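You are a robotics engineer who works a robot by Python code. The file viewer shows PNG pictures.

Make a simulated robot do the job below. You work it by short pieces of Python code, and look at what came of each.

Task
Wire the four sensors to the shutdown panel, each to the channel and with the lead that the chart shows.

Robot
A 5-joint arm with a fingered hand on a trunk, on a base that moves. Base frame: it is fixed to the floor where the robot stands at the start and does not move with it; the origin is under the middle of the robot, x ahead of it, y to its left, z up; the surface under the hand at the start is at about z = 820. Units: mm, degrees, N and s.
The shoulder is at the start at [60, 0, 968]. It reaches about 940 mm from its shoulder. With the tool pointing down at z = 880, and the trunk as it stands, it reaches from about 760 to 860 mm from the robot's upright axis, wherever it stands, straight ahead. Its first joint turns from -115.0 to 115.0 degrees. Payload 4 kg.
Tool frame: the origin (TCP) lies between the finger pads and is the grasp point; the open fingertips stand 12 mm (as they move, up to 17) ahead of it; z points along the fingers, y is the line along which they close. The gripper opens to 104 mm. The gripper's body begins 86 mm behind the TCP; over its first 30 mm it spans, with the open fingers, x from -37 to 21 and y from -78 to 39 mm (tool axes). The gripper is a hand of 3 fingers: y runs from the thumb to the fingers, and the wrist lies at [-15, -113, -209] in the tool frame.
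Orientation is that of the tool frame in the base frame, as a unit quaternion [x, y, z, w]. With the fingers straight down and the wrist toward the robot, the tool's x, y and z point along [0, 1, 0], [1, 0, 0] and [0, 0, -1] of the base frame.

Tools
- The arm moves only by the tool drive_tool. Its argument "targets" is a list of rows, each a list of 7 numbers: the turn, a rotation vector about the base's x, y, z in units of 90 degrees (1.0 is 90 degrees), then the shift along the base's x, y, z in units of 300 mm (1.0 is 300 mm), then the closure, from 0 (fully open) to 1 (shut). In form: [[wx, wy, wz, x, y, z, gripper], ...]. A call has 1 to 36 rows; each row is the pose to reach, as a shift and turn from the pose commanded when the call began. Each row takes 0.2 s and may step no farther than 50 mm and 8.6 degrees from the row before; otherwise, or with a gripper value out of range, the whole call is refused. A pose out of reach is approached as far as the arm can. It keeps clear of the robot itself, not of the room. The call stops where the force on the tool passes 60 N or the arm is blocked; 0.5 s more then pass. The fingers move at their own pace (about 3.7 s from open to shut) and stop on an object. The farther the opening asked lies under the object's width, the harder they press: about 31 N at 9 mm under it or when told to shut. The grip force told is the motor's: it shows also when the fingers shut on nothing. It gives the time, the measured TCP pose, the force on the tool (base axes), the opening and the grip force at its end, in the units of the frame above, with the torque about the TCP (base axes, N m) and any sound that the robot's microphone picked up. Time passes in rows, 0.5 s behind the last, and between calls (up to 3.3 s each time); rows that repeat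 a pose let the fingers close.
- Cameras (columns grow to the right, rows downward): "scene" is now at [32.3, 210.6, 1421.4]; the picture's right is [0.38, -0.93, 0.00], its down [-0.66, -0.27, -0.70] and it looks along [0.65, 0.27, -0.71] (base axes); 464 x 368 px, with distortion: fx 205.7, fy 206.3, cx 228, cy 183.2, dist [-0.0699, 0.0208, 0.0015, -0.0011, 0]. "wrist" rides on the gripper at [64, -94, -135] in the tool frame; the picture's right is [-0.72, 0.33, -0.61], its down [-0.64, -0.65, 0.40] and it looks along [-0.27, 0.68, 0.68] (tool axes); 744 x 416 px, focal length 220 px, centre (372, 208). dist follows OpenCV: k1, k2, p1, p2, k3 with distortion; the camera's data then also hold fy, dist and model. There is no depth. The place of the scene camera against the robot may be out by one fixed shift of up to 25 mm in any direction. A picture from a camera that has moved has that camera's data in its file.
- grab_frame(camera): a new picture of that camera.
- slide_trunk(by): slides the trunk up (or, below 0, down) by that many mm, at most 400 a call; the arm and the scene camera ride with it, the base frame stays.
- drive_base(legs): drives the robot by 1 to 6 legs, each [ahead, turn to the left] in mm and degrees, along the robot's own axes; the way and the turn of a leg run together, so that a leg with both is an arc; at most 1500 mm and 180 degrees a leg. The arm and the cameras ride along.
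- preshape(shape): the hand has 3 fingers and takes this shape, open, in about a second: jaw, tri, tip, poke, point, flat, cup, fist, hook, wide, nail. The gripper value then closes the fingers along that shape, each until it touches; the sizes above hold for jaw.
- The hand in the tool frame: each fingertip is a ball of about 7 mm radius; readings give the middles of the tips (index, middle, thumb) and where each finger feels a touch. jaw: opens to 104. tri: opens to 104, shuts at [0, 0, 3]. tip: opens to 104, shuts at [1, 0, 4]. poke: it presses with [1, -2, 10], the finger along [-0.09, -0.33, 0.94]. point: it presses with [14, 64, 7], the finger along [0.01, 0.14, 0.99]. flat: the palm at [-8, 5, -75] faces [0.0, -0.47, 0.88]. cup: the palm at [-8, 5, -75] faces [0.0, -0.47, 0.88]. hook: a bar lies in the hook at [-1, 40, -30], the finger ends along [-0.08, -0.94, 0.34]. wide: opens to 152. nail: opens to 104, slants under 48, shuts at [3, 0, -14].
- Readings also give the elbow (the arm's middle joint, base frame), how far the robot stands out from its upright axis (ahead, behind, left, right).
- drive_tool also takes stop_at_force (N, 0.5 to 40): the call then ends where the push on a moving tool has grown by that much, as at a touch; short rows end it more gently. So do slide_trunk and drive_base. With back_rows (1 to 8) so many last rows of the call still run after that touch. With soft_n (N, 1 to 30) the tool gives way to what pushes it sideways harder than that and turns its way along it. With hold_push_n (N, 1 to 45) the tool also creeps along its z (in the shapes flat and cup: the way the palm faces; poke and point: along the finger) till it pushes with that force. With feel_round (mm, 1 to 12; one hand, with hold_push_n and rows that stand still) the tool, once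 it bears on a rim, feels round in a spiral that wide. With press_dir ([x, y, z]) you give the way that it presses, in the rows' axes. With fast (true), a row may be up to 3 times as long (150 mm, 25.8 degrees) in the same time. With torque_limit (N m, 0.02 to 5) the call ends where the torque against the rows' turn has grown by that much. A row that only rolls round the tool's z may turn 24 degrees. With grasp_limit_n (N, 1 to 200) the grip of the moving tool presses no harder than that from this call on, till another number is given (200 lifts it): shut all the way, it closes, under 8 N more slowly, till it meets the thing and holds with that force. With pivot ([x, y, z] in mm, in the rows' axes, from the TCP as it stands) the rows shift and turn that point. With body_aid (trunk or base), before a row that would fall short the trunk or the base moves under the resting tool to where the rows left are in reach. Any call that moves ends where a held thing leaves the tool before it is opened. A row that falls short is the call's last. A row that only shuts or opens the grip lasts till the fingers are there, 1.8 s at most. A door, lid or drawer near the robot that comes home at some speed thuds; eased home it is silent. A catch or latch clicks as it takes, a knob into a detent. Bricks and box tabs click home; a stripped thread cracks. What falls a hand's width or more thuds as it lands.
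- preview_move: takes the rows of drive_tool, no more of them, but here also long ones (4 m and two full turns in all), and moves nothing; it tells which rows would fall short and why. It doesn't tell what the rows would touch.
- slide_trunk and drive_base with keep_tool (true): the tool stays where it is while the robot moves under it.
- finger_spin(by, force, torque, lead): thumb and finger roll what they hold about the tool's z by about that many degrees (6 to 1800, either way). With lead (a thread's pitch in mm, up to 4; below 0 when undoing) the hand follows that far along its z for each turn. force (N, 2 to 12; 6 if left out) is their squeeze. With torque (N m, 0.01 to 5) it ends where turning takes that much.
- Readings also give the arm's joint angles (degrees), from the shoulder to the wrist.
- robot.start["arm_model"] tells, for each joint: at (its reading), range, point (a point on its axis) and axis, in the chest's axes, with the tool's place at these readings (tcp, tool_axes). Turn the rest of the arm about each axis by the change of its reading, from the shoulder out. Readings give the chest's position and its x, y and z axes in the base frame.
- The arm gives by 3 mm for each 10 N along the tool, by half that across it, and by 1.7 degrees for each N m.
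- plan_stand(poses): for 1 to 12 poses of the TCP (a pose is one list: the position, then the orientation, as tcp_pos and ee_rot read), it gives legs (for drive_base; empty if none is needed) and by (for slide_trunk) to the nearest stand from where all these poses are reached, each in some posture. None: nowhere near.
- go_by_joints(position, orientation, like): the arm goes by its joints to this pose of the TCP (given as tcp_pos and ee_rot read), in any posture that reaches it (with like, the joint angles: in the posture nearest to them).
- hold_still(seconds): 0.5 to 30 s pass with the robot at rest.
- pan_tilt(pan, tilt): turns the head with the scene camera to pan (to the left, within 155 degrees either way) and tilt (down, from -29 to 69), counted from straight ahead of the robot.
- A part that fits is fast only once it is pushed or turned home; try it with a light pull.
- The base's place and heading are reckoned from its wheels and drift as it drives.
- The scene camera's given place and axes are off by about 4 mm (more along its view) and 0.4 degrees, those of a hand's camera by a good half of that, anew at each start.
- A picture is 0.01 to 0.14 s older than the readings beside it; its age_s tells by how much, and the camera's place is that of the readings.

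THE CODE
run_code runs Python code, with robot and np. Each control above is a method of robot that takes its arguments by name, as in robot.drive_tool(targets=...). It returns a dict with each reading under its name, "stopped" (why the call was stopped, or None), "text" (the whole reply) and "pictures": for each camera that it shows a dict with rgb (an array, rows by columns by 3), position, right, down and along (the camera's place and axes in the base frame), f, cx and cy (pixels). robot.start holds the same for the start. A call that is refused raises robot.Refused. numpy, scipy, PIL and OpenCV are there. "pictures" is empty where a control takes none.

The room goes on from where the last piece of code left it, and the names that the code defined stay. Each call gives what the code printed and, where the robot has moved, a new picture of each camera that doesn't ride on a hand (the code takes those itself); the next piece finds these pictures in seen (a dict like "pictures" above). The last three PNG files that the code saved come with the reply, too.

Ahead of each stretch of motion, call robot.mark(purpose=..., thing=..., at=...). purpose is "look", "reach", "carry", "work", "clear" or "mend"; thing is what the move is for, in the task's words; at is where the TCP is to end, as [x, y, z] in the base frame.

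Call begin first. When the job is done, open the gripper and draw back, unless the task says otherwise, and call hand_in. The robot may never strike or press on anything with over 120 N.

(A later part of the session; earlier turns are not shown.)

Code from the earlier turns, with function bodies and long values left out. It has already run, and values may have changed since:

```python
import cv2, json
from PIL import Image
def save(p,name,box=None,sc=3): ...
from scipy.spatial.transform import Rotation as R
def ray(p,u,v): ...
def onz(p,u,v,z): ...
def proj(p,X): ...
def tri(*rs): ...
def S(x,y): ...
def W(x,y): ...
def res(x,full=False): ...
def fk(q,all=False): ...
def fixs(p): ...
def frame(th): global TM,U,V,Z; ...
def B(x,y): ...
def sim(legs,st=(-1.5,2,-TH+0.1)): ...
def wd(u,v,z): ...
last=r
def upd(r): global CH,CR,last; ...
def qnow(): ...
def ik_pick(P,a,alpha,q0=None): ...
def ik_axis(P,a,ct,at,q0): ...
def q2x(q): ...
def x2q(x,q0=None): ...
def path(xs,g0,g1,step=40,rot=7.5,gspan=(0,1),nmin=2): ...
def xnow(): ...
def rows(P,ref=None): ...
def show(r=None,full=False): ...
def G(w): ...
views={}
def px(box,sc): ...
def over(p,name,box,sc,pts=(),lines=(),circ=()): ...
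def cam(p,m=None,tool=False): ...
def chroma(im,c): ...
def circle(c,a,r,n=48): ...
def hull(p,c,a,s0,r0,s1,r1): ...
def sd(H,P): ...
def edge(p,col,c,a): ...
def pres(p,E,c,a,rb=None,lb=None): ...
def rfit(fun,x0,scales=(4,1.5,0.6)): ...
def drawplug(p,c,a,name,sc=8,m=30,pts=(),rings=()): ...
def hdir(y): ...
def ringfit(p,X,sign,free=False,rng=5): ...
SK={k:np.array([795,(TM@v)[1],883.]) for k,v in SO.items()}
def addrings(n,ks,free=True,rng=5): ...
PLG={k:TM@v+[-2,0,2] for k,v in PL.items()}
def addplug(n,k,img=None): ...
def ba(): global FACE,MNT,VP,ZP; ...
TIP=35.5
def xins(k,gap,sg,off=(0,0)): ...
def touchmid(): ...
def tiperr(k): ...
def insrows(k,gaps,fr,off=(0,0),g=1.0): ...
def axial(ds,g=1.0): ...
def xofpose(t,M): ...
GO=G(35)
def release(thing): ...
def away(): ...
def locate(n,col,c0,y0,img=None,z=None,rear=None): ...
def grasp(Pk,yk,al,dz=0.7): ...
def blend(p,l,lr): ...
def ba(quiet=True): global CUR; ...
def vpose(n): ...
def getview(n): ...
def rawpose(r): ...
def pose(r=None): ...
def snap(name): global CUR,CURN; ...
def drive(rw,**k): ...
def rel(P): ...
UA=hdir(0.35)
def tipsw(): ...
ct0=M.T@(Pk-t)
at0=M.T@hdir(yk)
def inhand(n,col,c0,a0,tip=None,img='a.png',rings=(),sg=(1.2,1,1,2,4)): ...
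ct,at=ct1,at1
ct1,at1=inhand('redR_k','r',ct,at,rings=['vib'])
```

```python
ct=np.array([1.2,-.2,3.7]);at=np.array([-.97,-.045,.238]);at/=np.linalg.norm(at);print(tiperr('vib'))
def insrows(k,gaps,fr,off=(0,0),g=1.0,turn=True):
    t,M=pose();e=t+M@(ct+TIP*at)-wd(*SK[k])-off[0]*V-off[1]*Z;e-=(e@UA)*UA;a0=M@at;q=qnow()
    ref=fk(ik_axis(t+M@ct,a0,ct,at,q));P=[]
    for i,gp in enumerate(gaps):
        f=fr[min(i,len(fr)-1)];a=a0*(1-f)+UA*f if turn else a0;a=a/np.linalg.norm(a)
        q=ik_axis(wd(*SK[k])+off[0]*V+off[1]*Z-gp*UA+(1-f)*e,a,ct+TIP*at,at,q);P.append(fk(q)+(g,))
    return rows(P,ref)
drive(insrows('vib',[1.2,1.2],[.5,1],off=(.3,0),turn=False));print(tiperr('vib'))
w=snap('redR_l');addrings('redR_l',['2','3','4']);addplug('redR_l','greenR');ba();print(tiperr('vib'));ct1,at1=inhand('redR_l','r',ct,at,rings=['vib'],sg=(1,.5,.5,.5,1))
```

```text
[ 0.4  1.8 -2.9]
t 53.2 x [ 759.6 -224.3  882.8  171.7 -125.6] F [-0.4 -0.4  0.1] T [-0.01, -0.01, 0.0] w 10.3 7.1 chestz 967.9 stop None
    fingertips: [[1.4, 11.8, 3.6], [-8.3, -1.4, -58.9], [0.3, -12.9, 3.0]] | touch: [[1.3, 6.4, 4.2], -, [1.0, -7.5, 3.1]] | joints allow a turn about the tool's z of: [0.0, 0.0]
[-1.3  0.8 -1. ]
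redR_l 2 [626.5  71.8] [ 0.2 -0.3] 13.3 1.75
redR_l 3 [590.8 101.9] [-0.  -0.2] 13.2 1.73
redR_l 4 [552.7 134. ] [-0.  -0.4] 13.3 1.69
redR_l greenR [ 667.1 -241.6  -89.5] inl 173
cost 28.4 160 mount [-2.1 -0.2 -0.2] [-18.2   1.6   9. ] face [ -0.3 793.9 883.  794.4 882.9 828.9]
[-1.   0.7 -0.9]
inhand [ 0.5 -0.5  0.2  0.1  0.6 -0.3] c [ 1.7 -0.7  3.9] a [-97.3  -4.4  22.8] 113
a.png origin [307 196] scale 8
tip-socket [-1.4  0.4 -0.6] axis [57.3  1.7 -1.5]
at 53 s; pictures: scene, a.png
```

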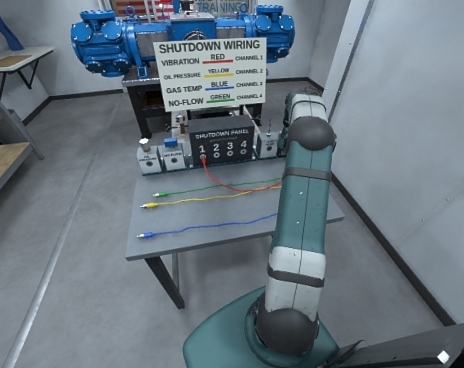

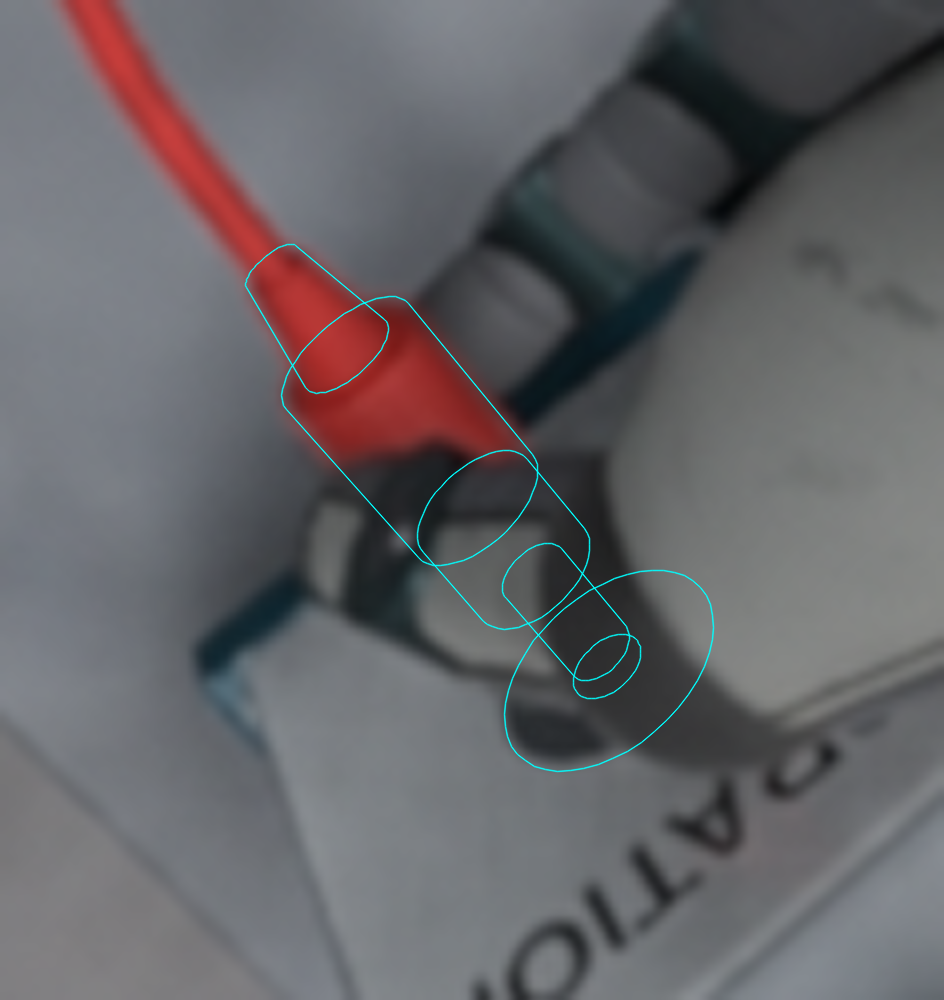

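```python
ct,at=ct1,at1
drive(insrows('vib',[0,-1.5,-3,-4.5,-6,-7.5],[.7,1],off=(.4,0.2),turn=False),stop_at_force=5);print(tiperr('vib'))
w=snap('redR_m');addrings('redR_m',['2','3','4']);addplug('redR_m','greenR');ba();print(tiperr('vib'));ct1,at1=inhand('redR_m','r',ct,at,rings=['vib'],sg=(1,.5,.5,1,2))
```

```text
t 54.7 x [ 762.3 -224.6  884.4  171.8 -125.6] F [-2.5  0.1  1.2] T [0.0, 0.04, -0.03] w 10.4 13.5 chestz 967.9 stop stopped in row 5: the force on the tool changed by as much as was asked; the commanded pose now lies on the row's line, as far along as the tool got
    fingertips: [[1.4, 11.8, 3.6], [-8.3, -1.4, -58.9], [1.4, -11.8, 2.4]] | touch: [[1.1, 7.6, 3.8], -, [1.1, -7.4, 2.7]] | joints allow a turn about the tool's z of: [0.0, 0.0] | stopped in row 5: the force on the tool changed by as much as was asked; the commanded pose now lies on the row's line, as far along as the tool got
[1.1 0.2 0.9]
redR_m 2 [623.8  70.3] [ 0.4 -0.2] 13.3 1.75
redR_m 3 [588.3 100.1] [ 0.3 -0.1] 13.3 1.73
redR_m 4 [550.3 132.2] [0.1 0.1] 13.4 1.71
redR_m greenR [ 667.5 -242.3  -89.5] inl 176
cost 29.0 168 mount [-2.1 -0.2 -0.2] [-18.4   1.1   8.9] face [ -0.3 793.9 883.1 794.4 882.9 828.9]
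[1.1 0.4 0.7]
inhand [ 0.2  0.4 -0.4 -1.1 -1.5 -0.3] c [ 1.9 -0.2  3.6] a [-96.5  -6.4  25.3] 117
a.png origin [308 194] scale 8
tip-socket [ 0.8 -0.2  0.5] axis [57.3 -0.1 -1.9]
at 55 s; pictures: scene, a.png
```

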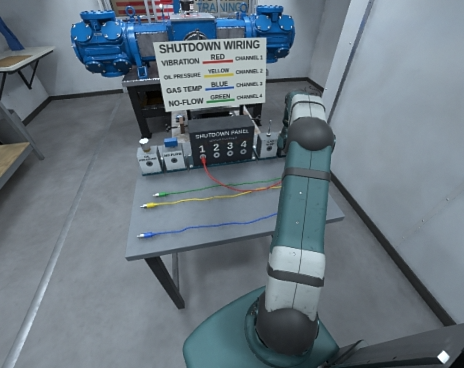

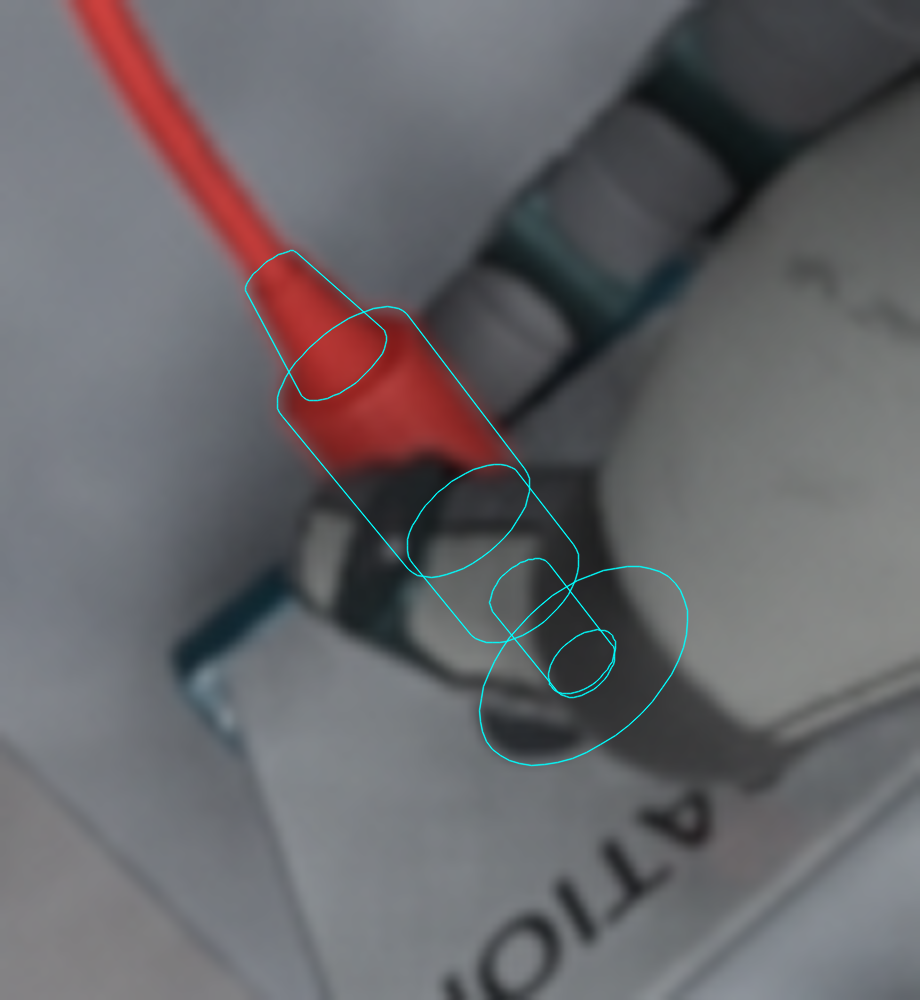

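```python
drive([[0,0,0,0,0,0,1]]*10,hold_push_n=16,feel_round=3,press_dir=list(UA),grasp_limit_n=22);print(tiperr('vib'))
w=snap('redR_n');addrings('redR_n',['2','3','4']);addplug('redR_n','greenR');ba();print(tiperr('vib'));ct1,at1=inhand('redR_n','r',ct,at,rings=['vib'],sg=(2,1,1,2,4))
```

```text
t 58.6 x [ 770.3 -222.3  884.7  172.5 -125.3] F [-5.3  0.3  0.6] T [0.03, -0.04, -0.07] w 9.3 22.0 chestz 967.9 stop stopped in row 10: it sank and bears again, or is held from two sides; the commanded pose is now the measured one
    mean force: [-5.37, -1.96, 0.25] | fingertips: [[1.3, 11.2, 4.2], [-8.3, -1.4, -58.9], [1.6, -12.3, 2.4]] | touch: [[1.4, 7.0, 4.0], -, [0.4, -8.1, 3.8]] | joints allow a turn about the tool's z of: [0.0, 0.0] | the tool went since the first touch: [5.9, 4.2, 0.0] | stopped in row 10: it sank and bears again, or is held from two sides; the commanded pose is now the measured one
[9.1 2.6 0.8]
redR_n 2 [620.5  64.9] [ 0.7 -0.5] 13.2 1.76
redR_n 3 [584.8  94.7] [ 0.6 -0.3] 13.3 1.74
redR_n 4 [546.7 126.5] [ 0.8 -0.3] 13.4 1.7
redR_n greenR [ 668.  -241.3  -89.4] inl 177
cost 30.5 176 mount [-2.1 -0.2 -0.2] [-18.3   0.5   9.8] face [ -0.3 793.9 883.1 794.4 882.9 828.8]
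[8.8 2.1 0.8]
inhand [ 1.1  0.2 -0.3 -2.8 -0.8 -0.3] c [ 2.8 -0.5  3.6] a [-96.6  -9.2  24.1] 115
a.png origin [307 193] scale 8
tip-socket [7.7 0.6 1.5] axis [57.3 -0.8 -0.9]
at 59 s; pictures: scene, a.png
```

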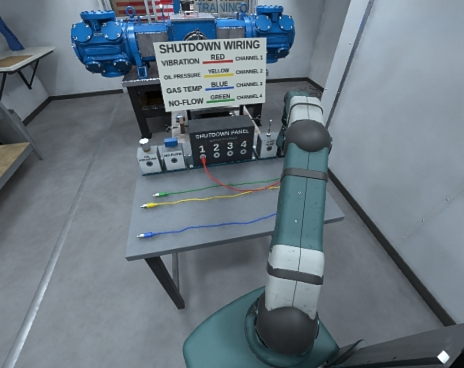

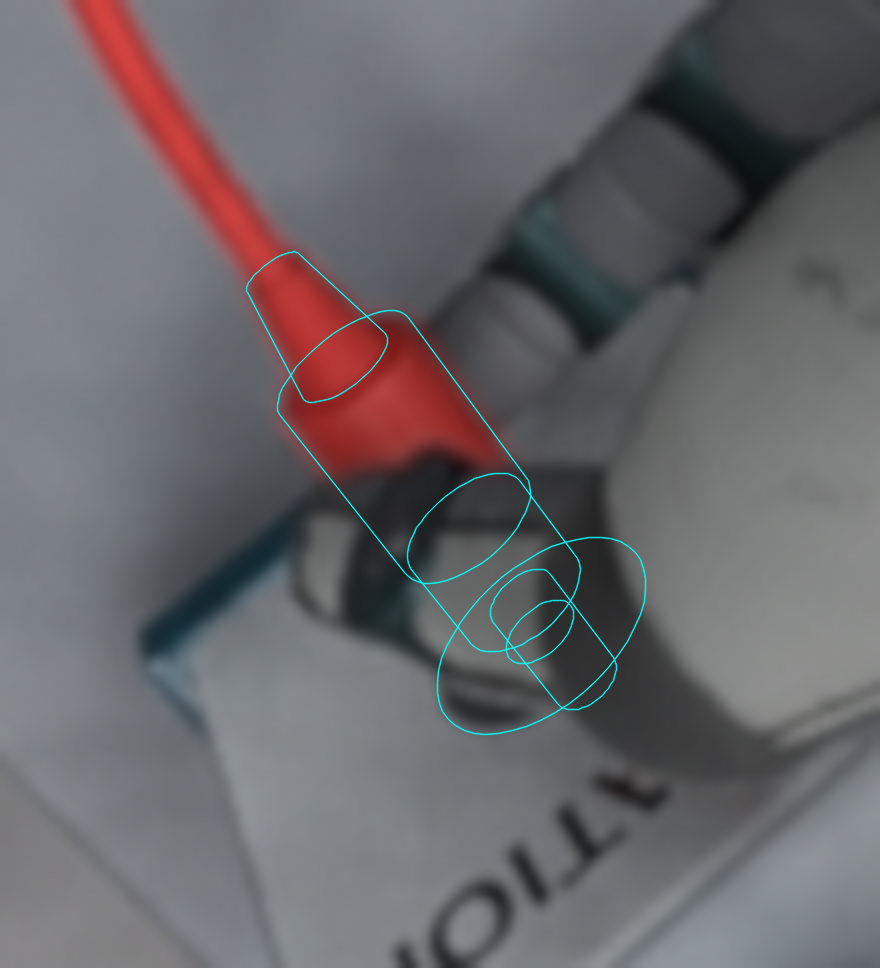

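```python
ct,at=ct1,at1
drive(axial(np.arange(1.5,18.1,1.5)),stop_at_force=18,grasp_limit_n=200);print(tiperr('vib'))
w=snap('redR_o');ct1,at1=inhand('redR_o','r',ct-2*at,at,rings=['vib'],sg=(3,1,1,2,4))
```

```text
t 61.9 x [ 779.6 -222.7  883.1  172.8 -125.1] F [-9.9  2.3  1. ] T [-0.01, 0.03, 0.07] w 8.5 30.8 chestz 967.9 stop stopped in row 12: the force on the tool changed by as much as was asked; the commanded pose now lies on the row's line, as far along as the tool got
    fingertips: [[1.3, 11.2, 4.2], [-8.3, -1.4, -58.9], [7.0, -10.8, 2.2]] | touch: [[1.7, 8.4, 3.6], -, [7.6, -5.9, 2.0]] | joints allow a turn about the tool's z of: [0.0, 0.0] | heard: snap | stopped in row 12: the force on the tool changed by as much as was asked; the commanded pose now lies on the row's line, as far along as the tool got
[17.2  0.7 -0.2]
inhand [ 3.1  0.9 -0.4 -1.4  0.6 -0.1] c [7.9 0.5 2.8] a [-96.6 -11.6  23.1] 110
a.png origin [303 188] scale 8
tip-socket [12.   0.5  0.1] axis [57.3 -1.3  0.1]
at 62 s; pictures: scene, a.png
```

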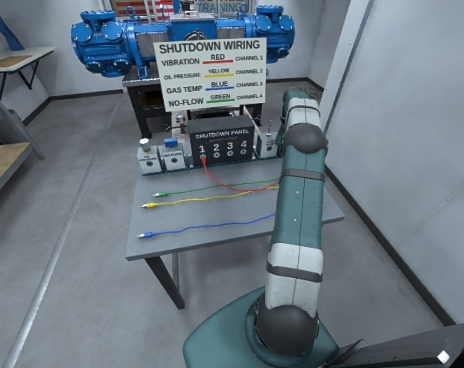

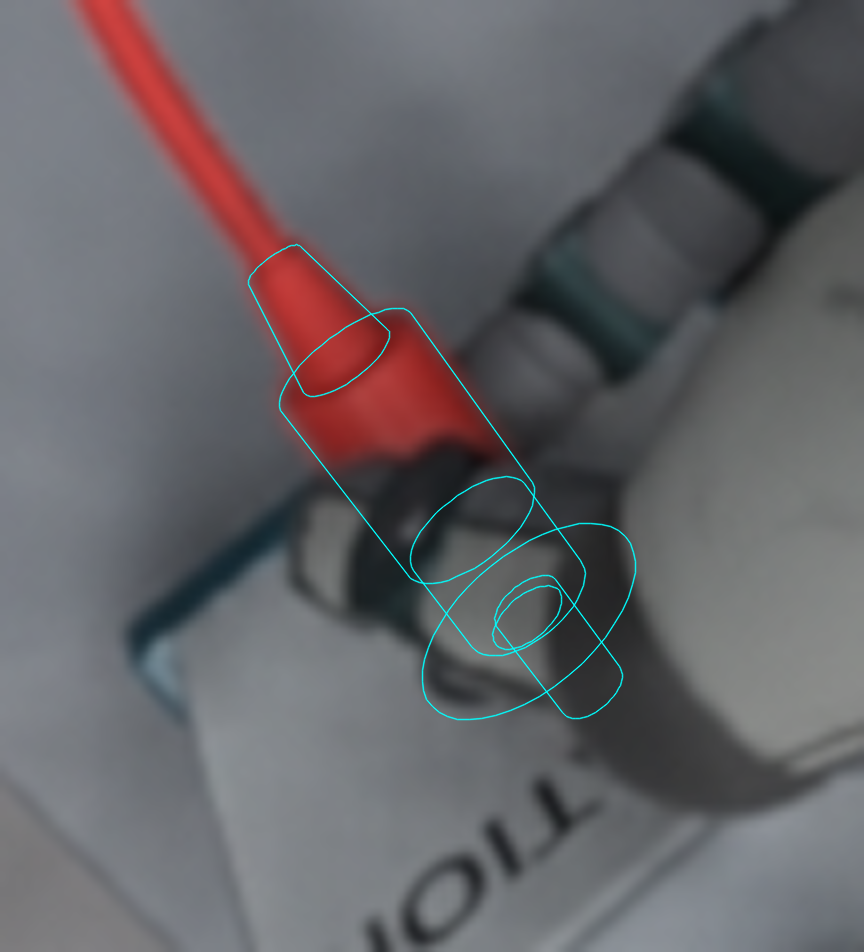

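```python
def pulltest(k,col,n):
    global ct,at
    F=float(np.array(last['ft_force'])@UA);d=(F-3.5)/1.75
    drive(axial([d*.4,d*.75,d]))
    w=snap(n);ct,at=inhand(n,col,ct+1.5*at,at,rings=[k],sg=(3,1,1,2,4));save(w,'b.png',None,2)
ct,at=ct1,at1
pulltest('vib','r','redR_p')
```

```text
t 62.9 x [ 776.1 -222.9  885.3  172.1 -125.1] F [-1.  -1.8  0.2] T [0.03, -0.04, -0.02] w 8.7 26.4 chestz 967.9 stop None
    fingertips: [[7.0, 11.4, 3.7], [-8.4, -0.5, -59.7], [4.1, -12.4, 2.8]] | touch: [[7.4, 7.0, 3.5], -, [3.5, -7.4, 2.5]] | joints allow a turn about the tool's z of: [0.0, 0.0]
inhand [ 0.7 -1.2  0.4  0.2  4.  -0.4] c [ 7.1 -0.9  3.5] a [-98.  -11.2  16.4] 108
a.png origin [301 190] scale 8
tip-socket [9.2 0.6 4.7] axis [57.2  1.3  3.6]
at 63 s; pictures: scene, a.png, b.png
```

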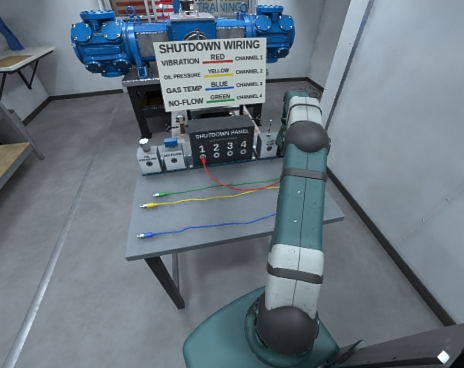

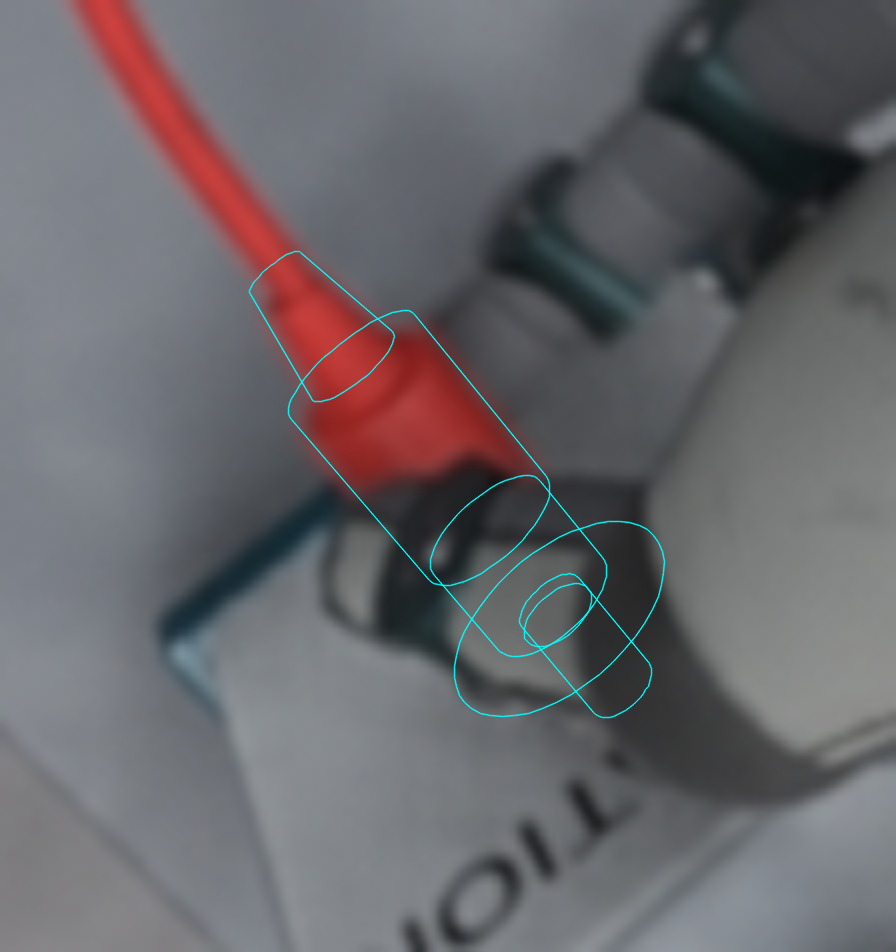

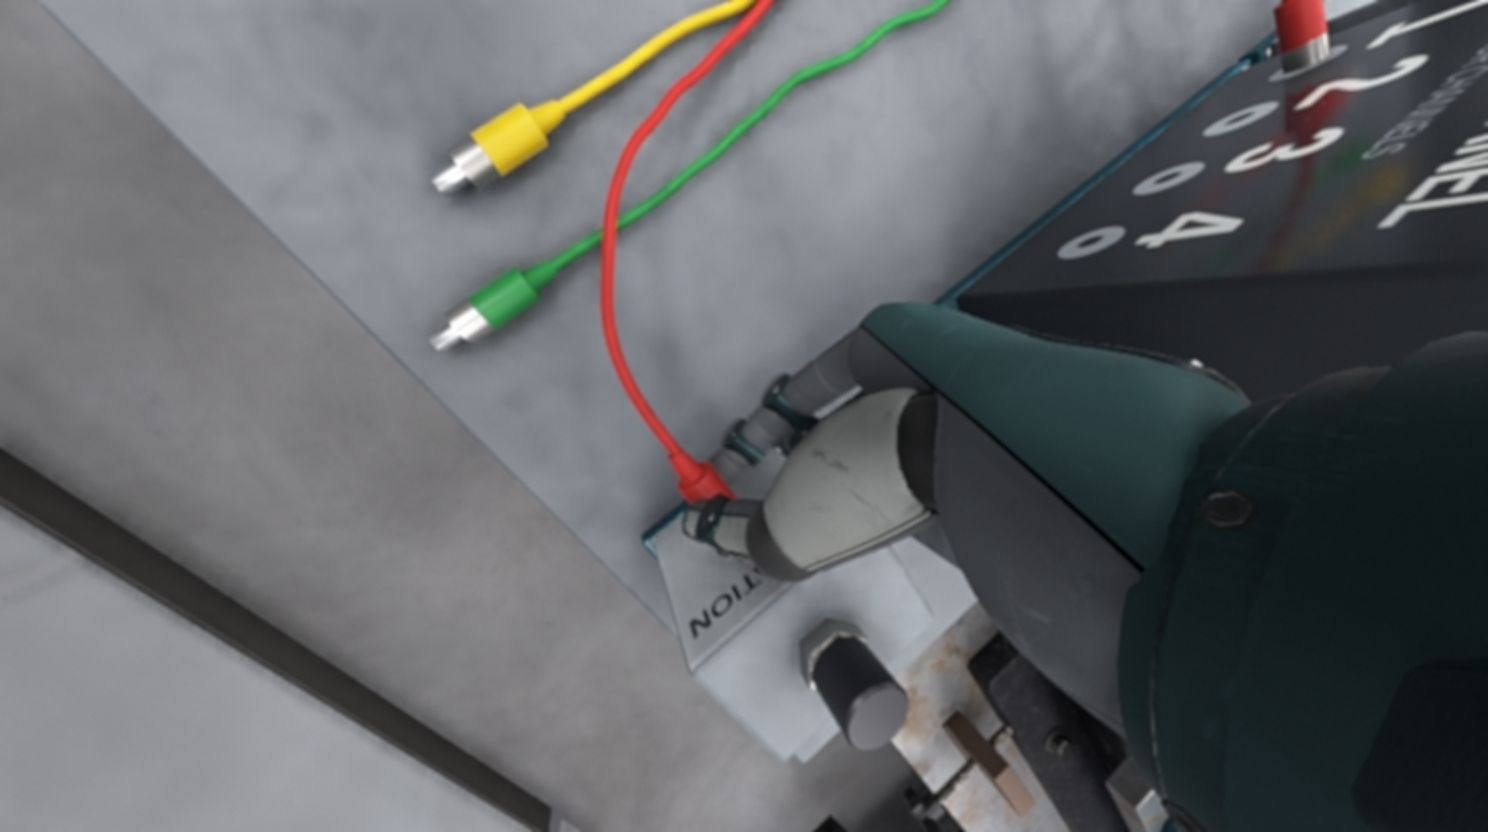

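```python
drive(axial([-2.5,-4.5]))
w=snap('redR_q')
def seated(n,k,col,img='a.png'):
    p=getview(n);best=None
    for d0 in (13,10,7):
        c=wd(*SK[k])-(TIP-d0)*UA;E=edge(p,col,c,UA);x=np.array([d0,0.]);side=np.cross(UA,c-p['position']);side/=np.linalg.norm(side)
        fun=lambda x,E:pres(p,E,wd(*SK[k])-(TIP-x[0])*UA+x[1]*side,UA)+.3
        for th in (2,1,.8):
            r_=fun(x,E);Ei=E[abs(r_)<th];f=rfit(lambda x:fun(x,Ei),x,(th/2,));x=f.x
        sc=(abs(fun(x,E))<.5).sum()
        if best is None or sc>best[0]: best=(sc,x)
    print('seated',k,'depth,side',best[1],best[0])
    if img: drawplug(p,wd(*SK[k])-(TIP-12.5)*UA,UA,img,rings=[wd(*SK[k])],sc=6)
    return best[1][0]
seated('redR_q','vib','r')
```

```text
t 63.8 x [ 773.  -221.7  883.8  172.2 -125.2] F [ 6.5 -0.2 -2.2] T [-0.02, 0.05, 0.06] w 8.2 31.0 chestz 968.1 stop None
    fingertips: [[0.8, 11.1, 3.6], [-8.4, -3.1, -59.0], [2.4, -10.9, 1.9]] | touch: [[0.8, 8.2, 4.1], -, [1.8, -7.9, 3.8]] | joints allow a turn about the tool's z of: [0.0, 0.0]
seated vib depth,side [ 6.1 -0.1] 15
a.png origin [305 197] scale 6
at 64 s; pictures: scene, a.png
```

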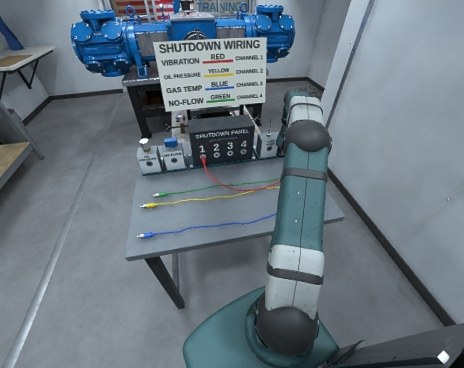

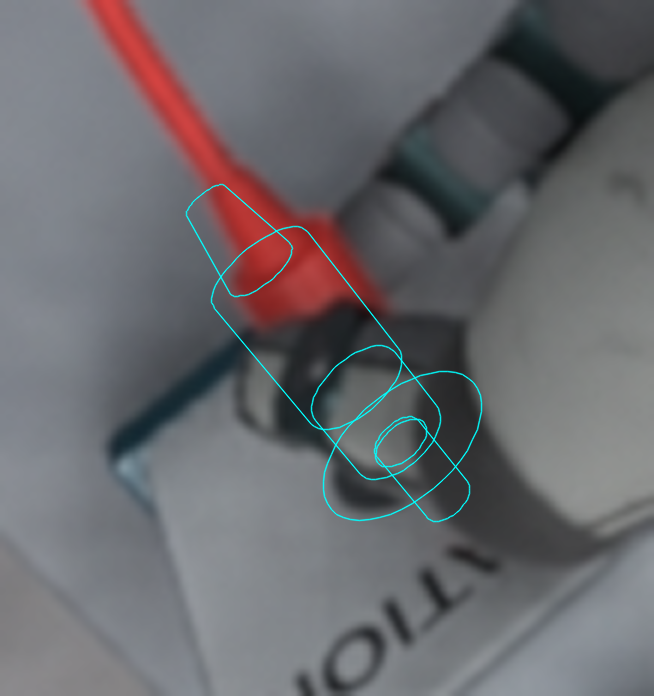

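```python
release('red lead, plug in the vibration sensor')
w=snap('redR_r');addrings('redR_r',['2','3','4']);addplug('redR_r','greenR');addplug('redR_r','yelR');ba();seated('redR_r','vib','r');seated('redR_r','1','r',None)
p=getview('redR_r');ch=chroma(p['rgb'],'r')
for y in range(220,-1,-20):
    x=270+np.argmax(ch[y,270:420]);print(y,x,[TM@onz(p,x,y,z) for z in (880,855,828)])
save(w,'b.png',None,2)
def top(name,z=826):
    p=dict(robot.grab_frame(camera='scene')['pictures']['scene'])
    p['rgb']=np.mean([robot.grab_frame(camera='scene')['pictures']['scene']['rgb'] for i in range(4)],0).round().astype(np.uint8)
    p=fixs(p);d=VP['p1'];p['position']=p['position']+d[:3]
    for k in ['right','down','along']: p[k]=R.from_rotvec(np.radians(d[3:])).apply(p[k])
    vv,uu=np.meshgrid(np.arange(480,-320,-2/3),np.arange(940,400,-2/3));X=np.stack([uu,vv,uu*0+z],-1).reshape(-1,3)@TM
    m=proj(p,X).reshape(*uu.shape,2).astype(np.float32);im=cv2.remap(p['rgb'],m[...,0],m[...,1],cv2.INTER_CUBIC)
    for v in range(-300,480,100): cv2.putText(im,str(v),(int((480-v)*1.5)-10,805),0,.45,(255,255,0))
    for u in range(500,940,100):
        cv2.putText(im,str(u),(0,int((940-u)*1.5)),0,.45,(255,255,0))
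        for v in range(-300,480,100): cv2.drawMarker(im,(int((480-v)*1.5),int((940-u)*1.5)),(255,255,255),0,6)
    Image.fromarray(im).save(name);return p
sp=top('c.png')
```

```text
t 66.1 x [ 772.8 -221.6  883.9  172.3 -125.2] F [-0.6  0.1  0. ] T [0.01, -0.01, 0.03] w 36.3 0.1 chestz 967.3 stop None
    mean force: [1.17, 0.71, -0.76] | fingertips: [[0.6, 25.0, 4.5], [-8.9, -3.1, -48.9], [-0.6, -26.7, 3.1]] | joints allow a turn about the tool's z of: [0.0, 0.0]
redR_r 2 [621.5  63. ] [ 1.4 -0.1] 13.3 1.74
redR_r 3 [585.7  92.7] [ 1.5 -0.2] 13.2 1.74
redR_r 4 [547.1 124.6] [ 1.4 -0.2] 13.4 1.7
redR_r greenR [ 667.8 -240.3  -89.5] inl 178
redR_r yelR [ 621.7 -199.   -89.3] inl 191
cost 34.5 186 mount [-2.  -0.2 -0.1] [-19.4   0.5   9.2] face [ -0.3 793.9 883.1 794.4 882.8 828.8]
seated vib depth,side [11.3  1.4] 104
a.png origin [307 196] scale 6
seated 1 depth,side [12.9  0. ] 81
220 338 [array([ 743.6, -221.5,  880. ]), array([ 751.6, -221.9,  855. ]), array([ 760.4, -222.3,  828. ])]
200 325 [array([ 725.1, -220. ,  880. ]), array([ 730.4, -220.2,  855. ]), array([ 736. , -220.3,  828. ])]
180 315 [array([ 709.2, -217. ,  880. ]), array([ 712. , -216.6,  855. ]), array([ 715. , -216.3,  828. ])]
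160 310 [array([ 696.1, -211.3,  880. ]), array([ 697. , -210.1,  855. ]), array([ 697.8, -208.8,  828. ])]
140 309 [array([ 685.1, -203.7,  880. ]), array([ 684.2, -201.3,  855. ]), array([ 683.3, -198.8,  828. ])]
120 309 [array([ 674.9, -195.8,  880. ]), array([ 672.4, -192.2,  855. ]), array([ 669.7, -188.4,  828. ])]
100 311 [array([ 665.5, -187. ,  880. ]), array([ 661.7, -182.1,  855. ]), array([ 657.4, -176.8,  828. ])]
80 317 [array([ 657.7, -176.3,  880. ]), array([ 652.6, -169.7,  855. ]), array([ 647.1, -162.6,  828. ])]
60 331 [array([ 652.4, -161. ,  880. ]), array([ 646.5, -152. ,  855. ]), array([ 640.1, -142.4,  828. ])]
40 349 [array([ 648.3, -143.1,  880. ]), array([ 641.7, -131.4,  855. ]), array([ 634.6, -118.8,  828. ])]
20 368 [array([ 644.3, -124.4,  880. ]), array([ 637.2, -109.8,  855. ]), array([629.5, -94.1, 828. ])]
0 387 [array([ 640.4, -105.3,  880. ]), array([632.6, -87.8, 855. ]), array([624.2, -69. , 828. ])]
at 66 s; pictures: scene, a.png, b.png, c.png
```

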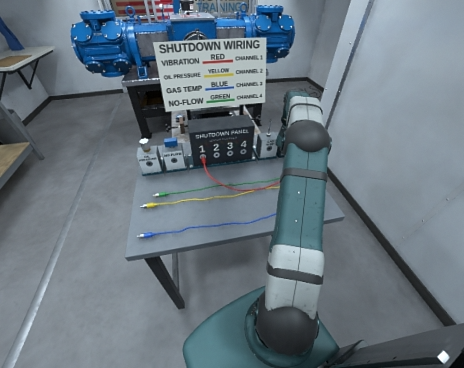

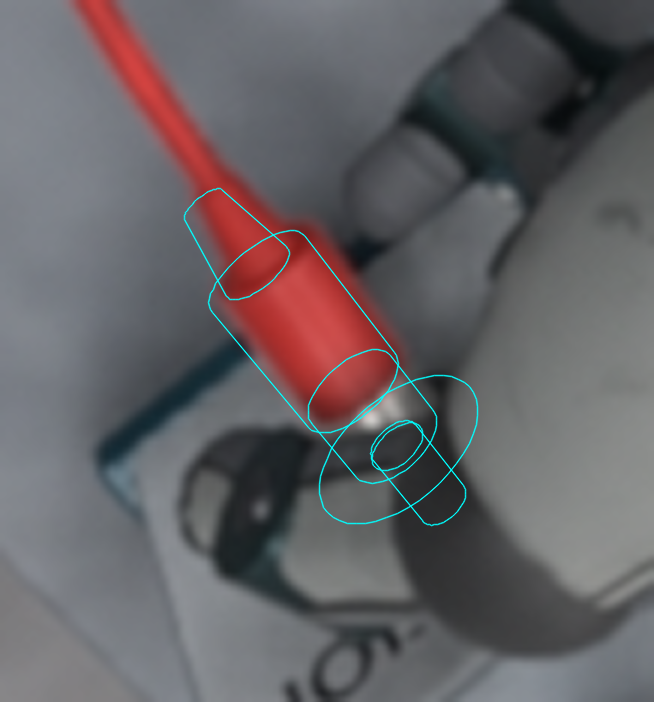

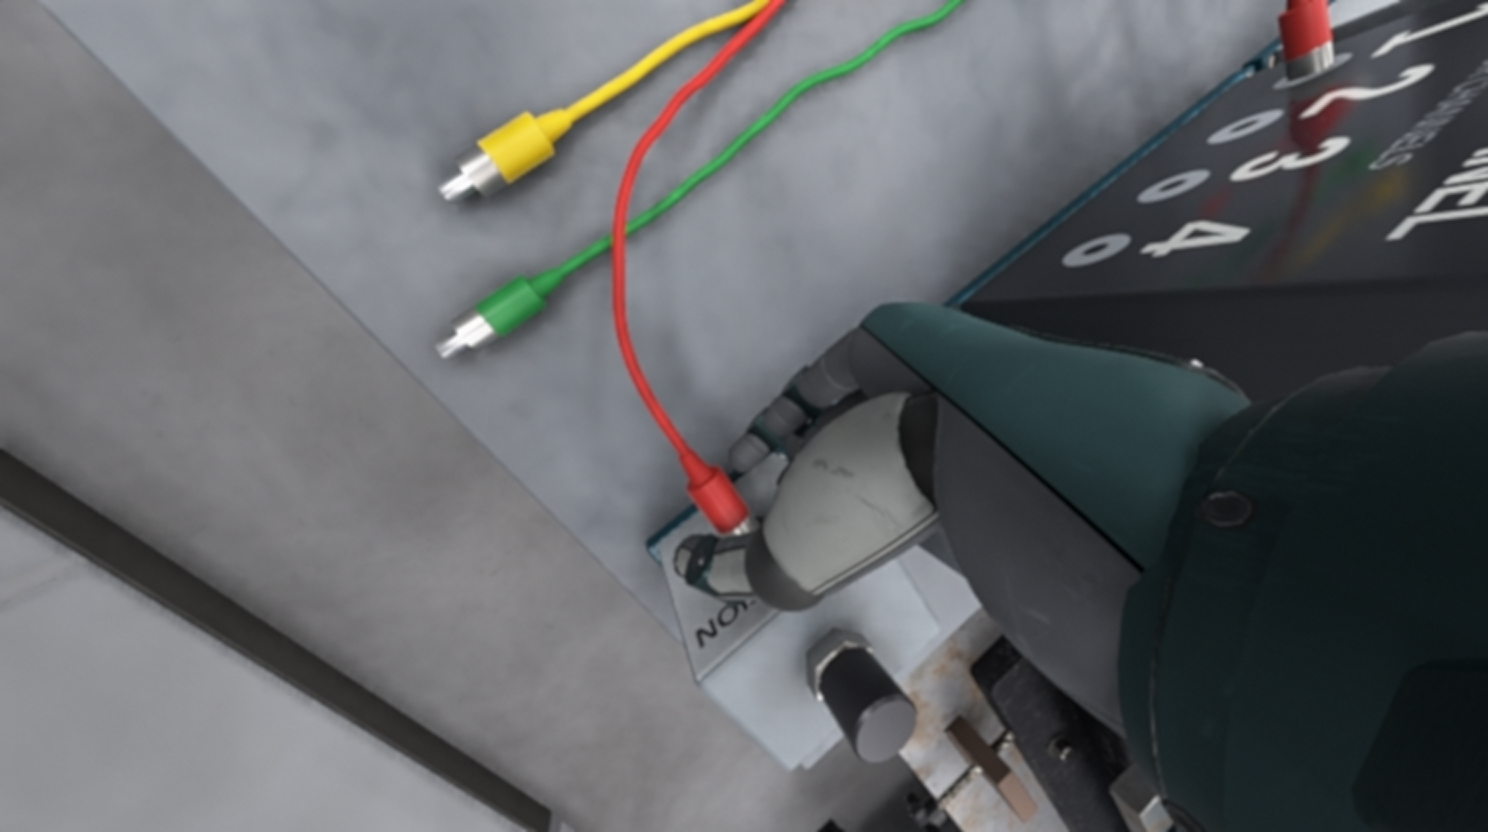

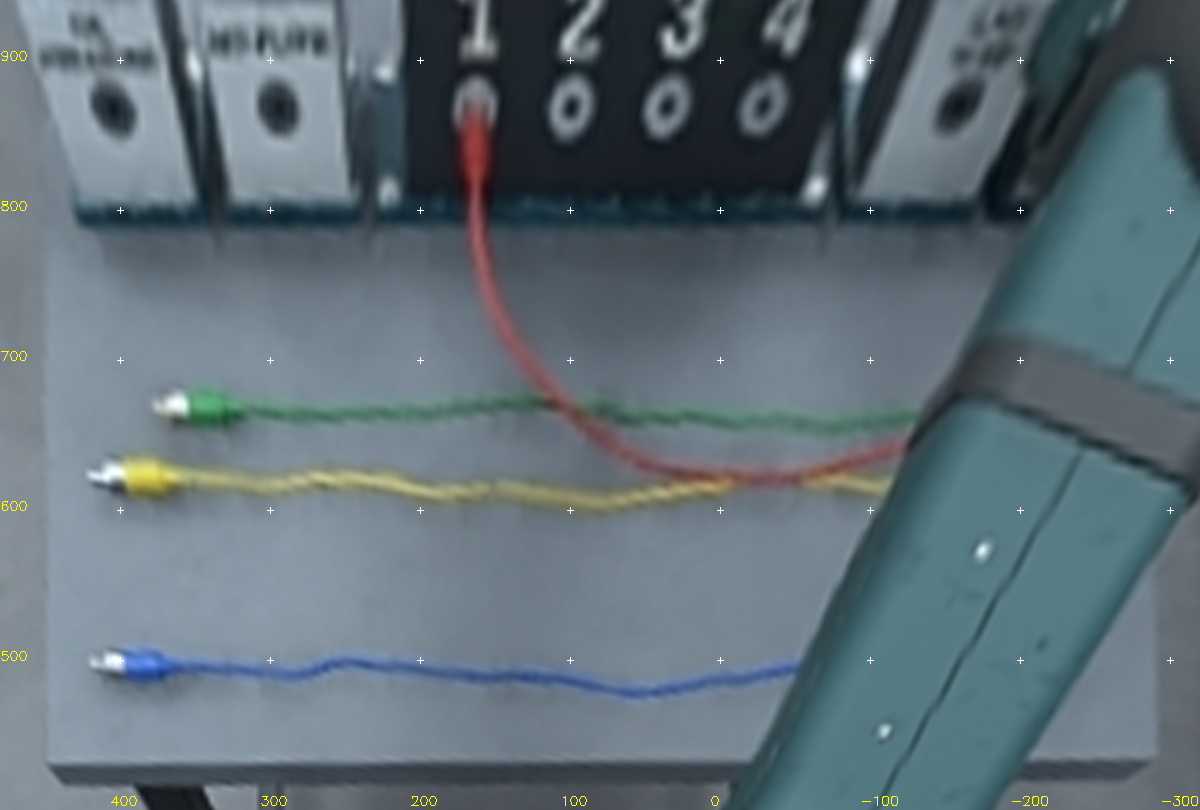

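```python
AL=-1
def xpick(P,y): return q2x(ik_pick(P+0.8*U,hdir(y),AL))
def run(rw,**k):
    pv=robot.preview_move(targets=rw)['text']
    assert pv.startswith('every'),pv
    return drive(rw,**k)
Pk,yk=wd(*PLG['greenR']),-89.5
xp=xpick(Pk,yk);A=away();print(xp,A[-1])
mid=A[-1]*.45+xp*.55;mid[:3]=[690,-235,950]
robot.mark(purpose='reach',thing='green lead, right plug',at=list(fk(x2q(xp))[0]))
P=path(A+[mid,xp+[-10,-45,75,0,0],xp+[0,-25,25,0,0],xp+[0,0,5,0,0]],GO,GO,step=25,rot=8)
for t,M,g in P: print(TM@(t+M@[0,25,4]),TM@(t+M@[0,-25,3]),TM@(t+M@[4,45,-32]))
```

```text
[ 668.3 -241.7  828.8  136.   -41.4] [ 749.  -184.9  933.4  172.3 -125.4]
[ 767.5 -195.6  877.4] [ 772.2 -232.3  911.1] [ 753.4 -159.   890.6]
[ 758.2 -183.2  895.9] [ 762.1 -219.9  929.6] [ 744.4 -146.4  908.9]
[ 746.2 -179.8  911.3] [ 744.8 -216.6  945.2] [ 735.6 -141.7  923.8]
[ 738.4 -184.   918.5] [ 730.5 -220.4  951.9] [ 731.9 -145.   930.5]
[ 732.2 -190.3  922.8] [ 718.1 -225.6  955.3] [ 730.  -150.9  934.9]
[ 726.8 -197.7  925.7] [ 706.6 -231.2  956.8] [ 728.7 -158.4  938.3]
[ 721.8 -205.9  927.5] [ 695.9 -237.1  956.7] [ 727.6 -167.2  940.9]
[ 717.1 -214.8  928.3] [ 685.8 -243.   955.2] [ 726.6 -177.2  942.9]
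[ 712.4 -224.1  928. ] [ 676.4 -248.9  952.2] [ 725.3 -188.2  944.1]
[ 707.9 -233.9  926.4] [ 667.7 -254.8  947.5] [ 723.7 -200.1  944.3]
[ 703.5 -243.9  923.4] [ 659.7 -260.5  941.1] [ 721.7 -212.6  943.3]
[ 699.1 -254.   918.6] [ 652.6 -266.   932.6] [ 719.2 -225.4  940.7]
[ 694.9 -263.8  911.1] [ 646.5 -271.   921.3] [ 716.2 -238.2  935.7]
[ 691.2 -272.2  898.5] [ 641.7 -274.6  904.6] [ 713.  -249.8  925.6]
[ 690.4 -273.2  876.4] [ 640.5 -272.1  879.3] [ 711.9 -253.   905.5]
[ 692.1 -263.   855. ] [ 642.1 -261.7  856.9] [ 713.  -243.3  884.7]
[ 693.1 -250.   840.2] [ 643.2 -249.5  842. ] [ 713.7 -230.   870. ]
[ 693.3 -242.4  833.8] [ 643.3 -242.4  835.6] [ 713.6 -222.1  863.6]
at 66 s; pictures: none, as the robot has not moved
```

```python
run(rel(P))
w=snap('greenR_g');Pk,yk=locate('greenR_g','g',TM@Pk,yk,'a.png');save(w,'b.png',None,2)
```

```text
t 70.3 x [ 666.5 -241.9  832.7  136.   -41.4] F [ 0.5 -0.2 -0.9] T [0.02, 0.0, 0.01] w 36.3 0.0 chestz 967.3 stop None
    fingertips: [[0.6, 25.0, 4.5], [-8.8, -4.4, -48.4], [-0.6, -26.7, 3.1]] | joints allow a turn about the tool's z of: [0.0, 0.0]
greenR_g g [ 666.3 -239.4  -90.3] inl 107
a.png origin [312 198] scale 8
at 70 s; pictures: scene, a.png, b.png
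```

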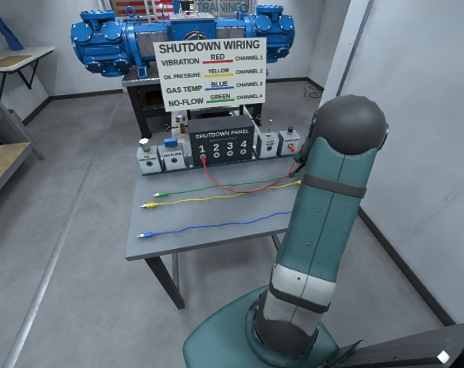

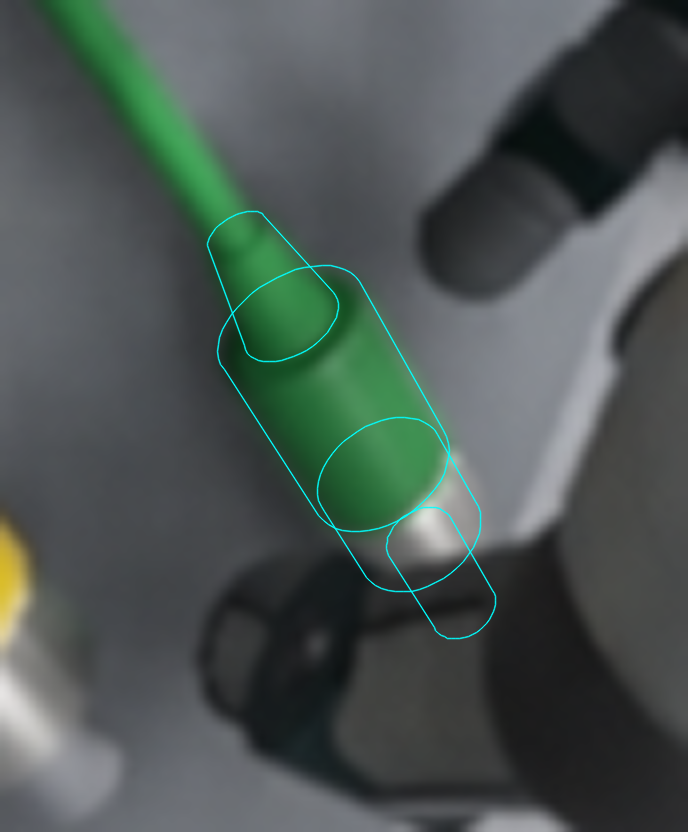

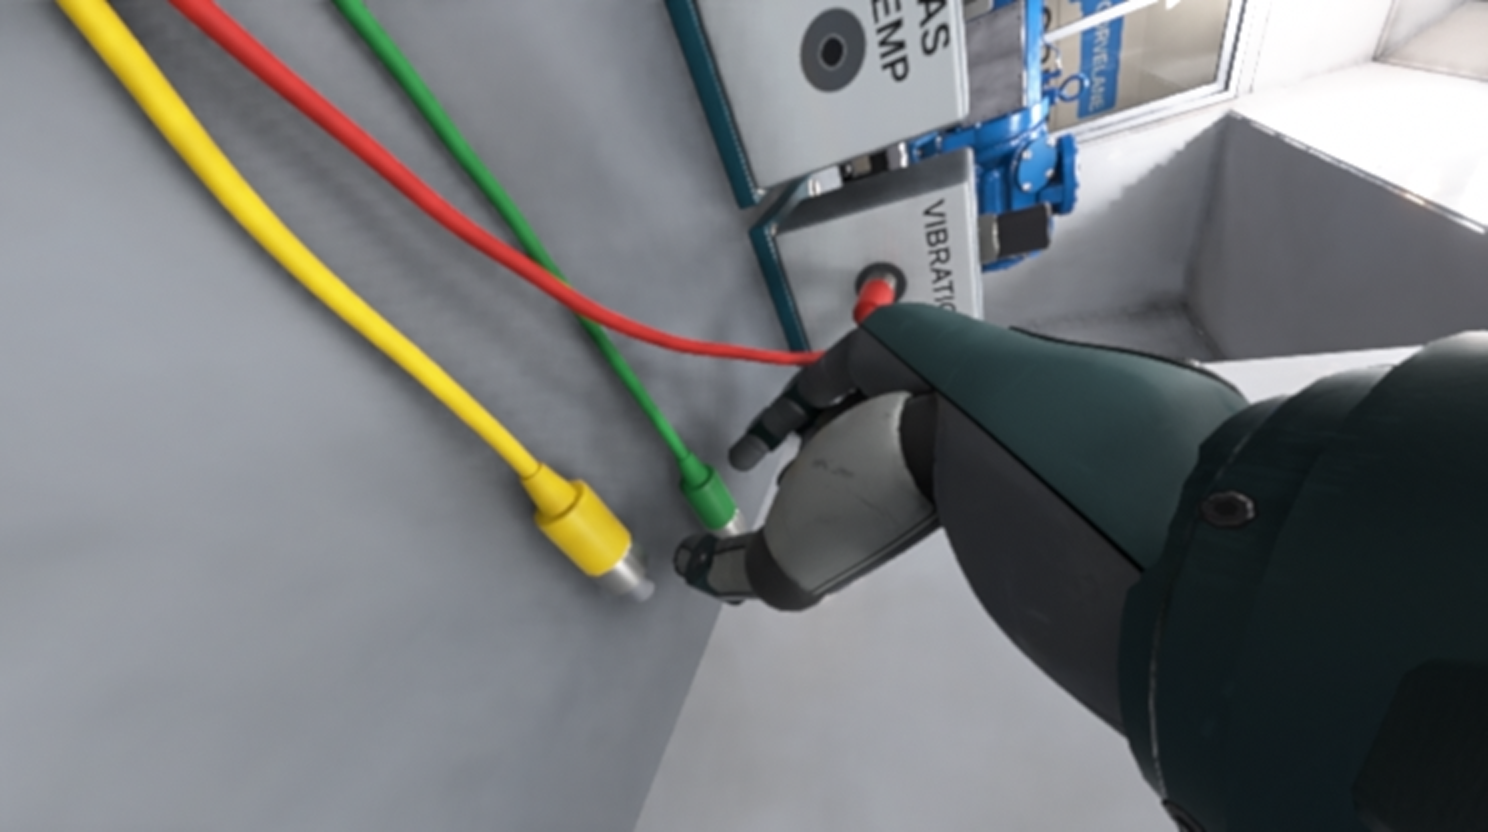

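```python
addrings('greenR_g',['gas']);addplug('greenR_g','greenR');addplug('greenR_g','yelR');ba()
Pk,yk=wd(*PLG['greenR']),-89.6
def pinch(n,col):
    global ct0,at0,ct,at
    x0=xnow();xp=xpick(Pk-1.0*hdir(yk),yk)+[0,0,.2,0,0];print(x0,xp)
    drive(rel([fk(x2q(x0*(1-f)+f*xp))+(g,) for f,g in ((.6,GO),(1,GO),(1,GO),(1,GO),(1,1),(1,1),(1,1))]),hold_push_n=3,press_dir=[0,0,-1],grasp_limit_n=16)
    w=snap(n);print(tipsw());t,M=pose();ct0=M.T@(Pk-t);at0=M.T@hdir(yk);print(ct0,at0*100);ct,at=ct0,at0
    drawplug(getview(n),Pk,hdir(yk),'c.png',sc=6)
pinch('greenR_c','g')
```

```text
greenR_g gas [415.7  25.6] [-1.3 -1.7] 12.8 1.93
greenR_g greenR [ 666.6 -239.5  -89.7] inl 108
greenR_g yelR [ 620.5 -199.3  -88.9] inl 230
cost 40.2 192 mount [-1.9 -0.   0. ] [-23.4   1.1  10. ] face [ -0.3 794.  882.8 794.5 882.6 828.4]
[ 666.7 -242.6  833.2  136.   -41.4] [ 668.3 -240.8  828.6  136.1  -41.2]
t 73.3 x [ 668.9 -240.2  829.2  135.8  -41.1] F [ 0.5 -0.2  2.1] T [0.02, -0.08, -0.02] w 3.4 16.1 chestz 967.3 stop None
    mean force: [0.92, 0.03, 3.35] | fingertips: [[0.5, 9.7, 4.9], [-9.2, -2.6, -53.8], [0.3, -13.0, 2.6]] | touch: [[1.3, 7.3, 5.9], -, [0.1, -8.2, 4.0]] | joints allow a turn about the tool's z of: [0.0, 0.0]
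[array([ 678.6, -241. ,  828.5]), array([ 656. , -240.3,  830.9])]
[-0.  -1.4  5.5] [-88.9  -0.2  45.8]
c.png origin [312 198] scale 6
at 73 s; pictures: scene, c.png
```

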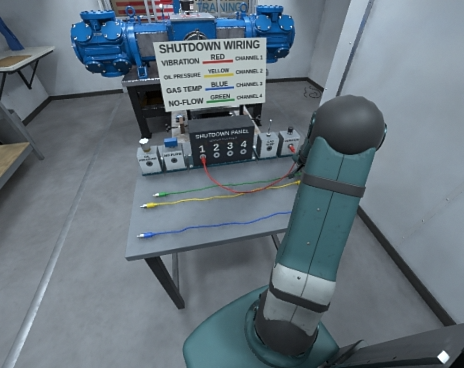

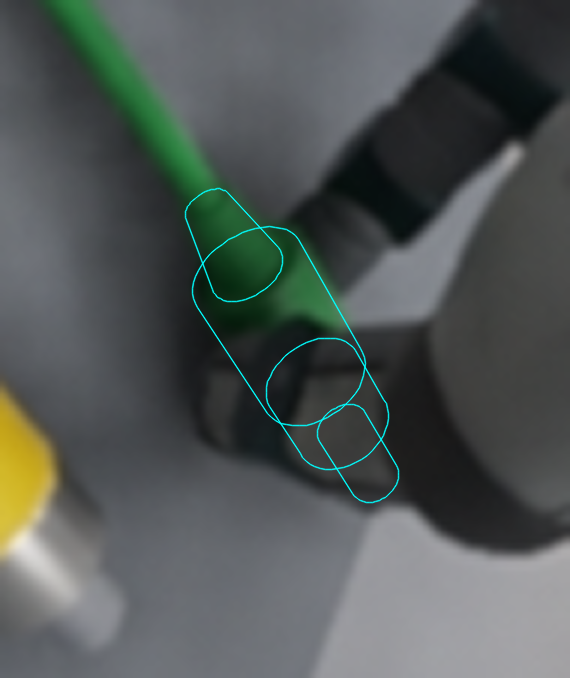

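```python
robot.mark(purpose='carry',thing='green lead, plug for channel 4',at=list(fk(x2q(xins('4',-13,-1)))[0]))
x0=xnow();xi=xins('4',14,-1);print(xi)
def lift(x0): return [fk(x2q(x0+[0,0,d,0,0]))+(1,) for d in (2,6,13)]
def way(u,v,z,f): x=x0*(1-f)+xi*f;x[:3]=[u,v,z];return x
xm=way(560,-165,925,.3)
P=lift(x0)+path([x0+[0,0,13,0,0],x0+[-5,0,30,0,0],way(590,-220,885,.1),xm],1,1,step=25)
run(rel(P))
w=snap('greenR_u');ct,at=inhand('greenR_u','g',ct0,at0,img='a.png',sg=(1,1,1,1,2));save(w,'b.png',None,2);sp=top('c.png')
```

```text
[ 743.3   -5.5  882.5  158.5 -112.3]
t 76.0 x [ 560.3 -166.7  923.6  142.9  -62.7] F [ 0.7 -0.7 -1. ] T [-0.02, -0.01, -0.02] w 1.1 7.6 chestz 967.3 stop None
    fingertips: [[1.4, 10.7, 5.0], [-9.0, -2.7, -58.2], [-0.9, -14.0, 4.5]] | touch: [[1.5, 6.5, 4.0], -, [0.3, -7.8, 4.0]] | joints allow a turn about the tool's z of: [0.0, 0.0]
inhand [-0.   0.5 -0.6  0.4  7.4 -1.2] c [-0.1 -0.9  4.9] a [-94.1   0.6  34. ] 91
a.png origin [310 198] scale 8
at 76 s; pictures: scene, a.png, b.png, c.png
```

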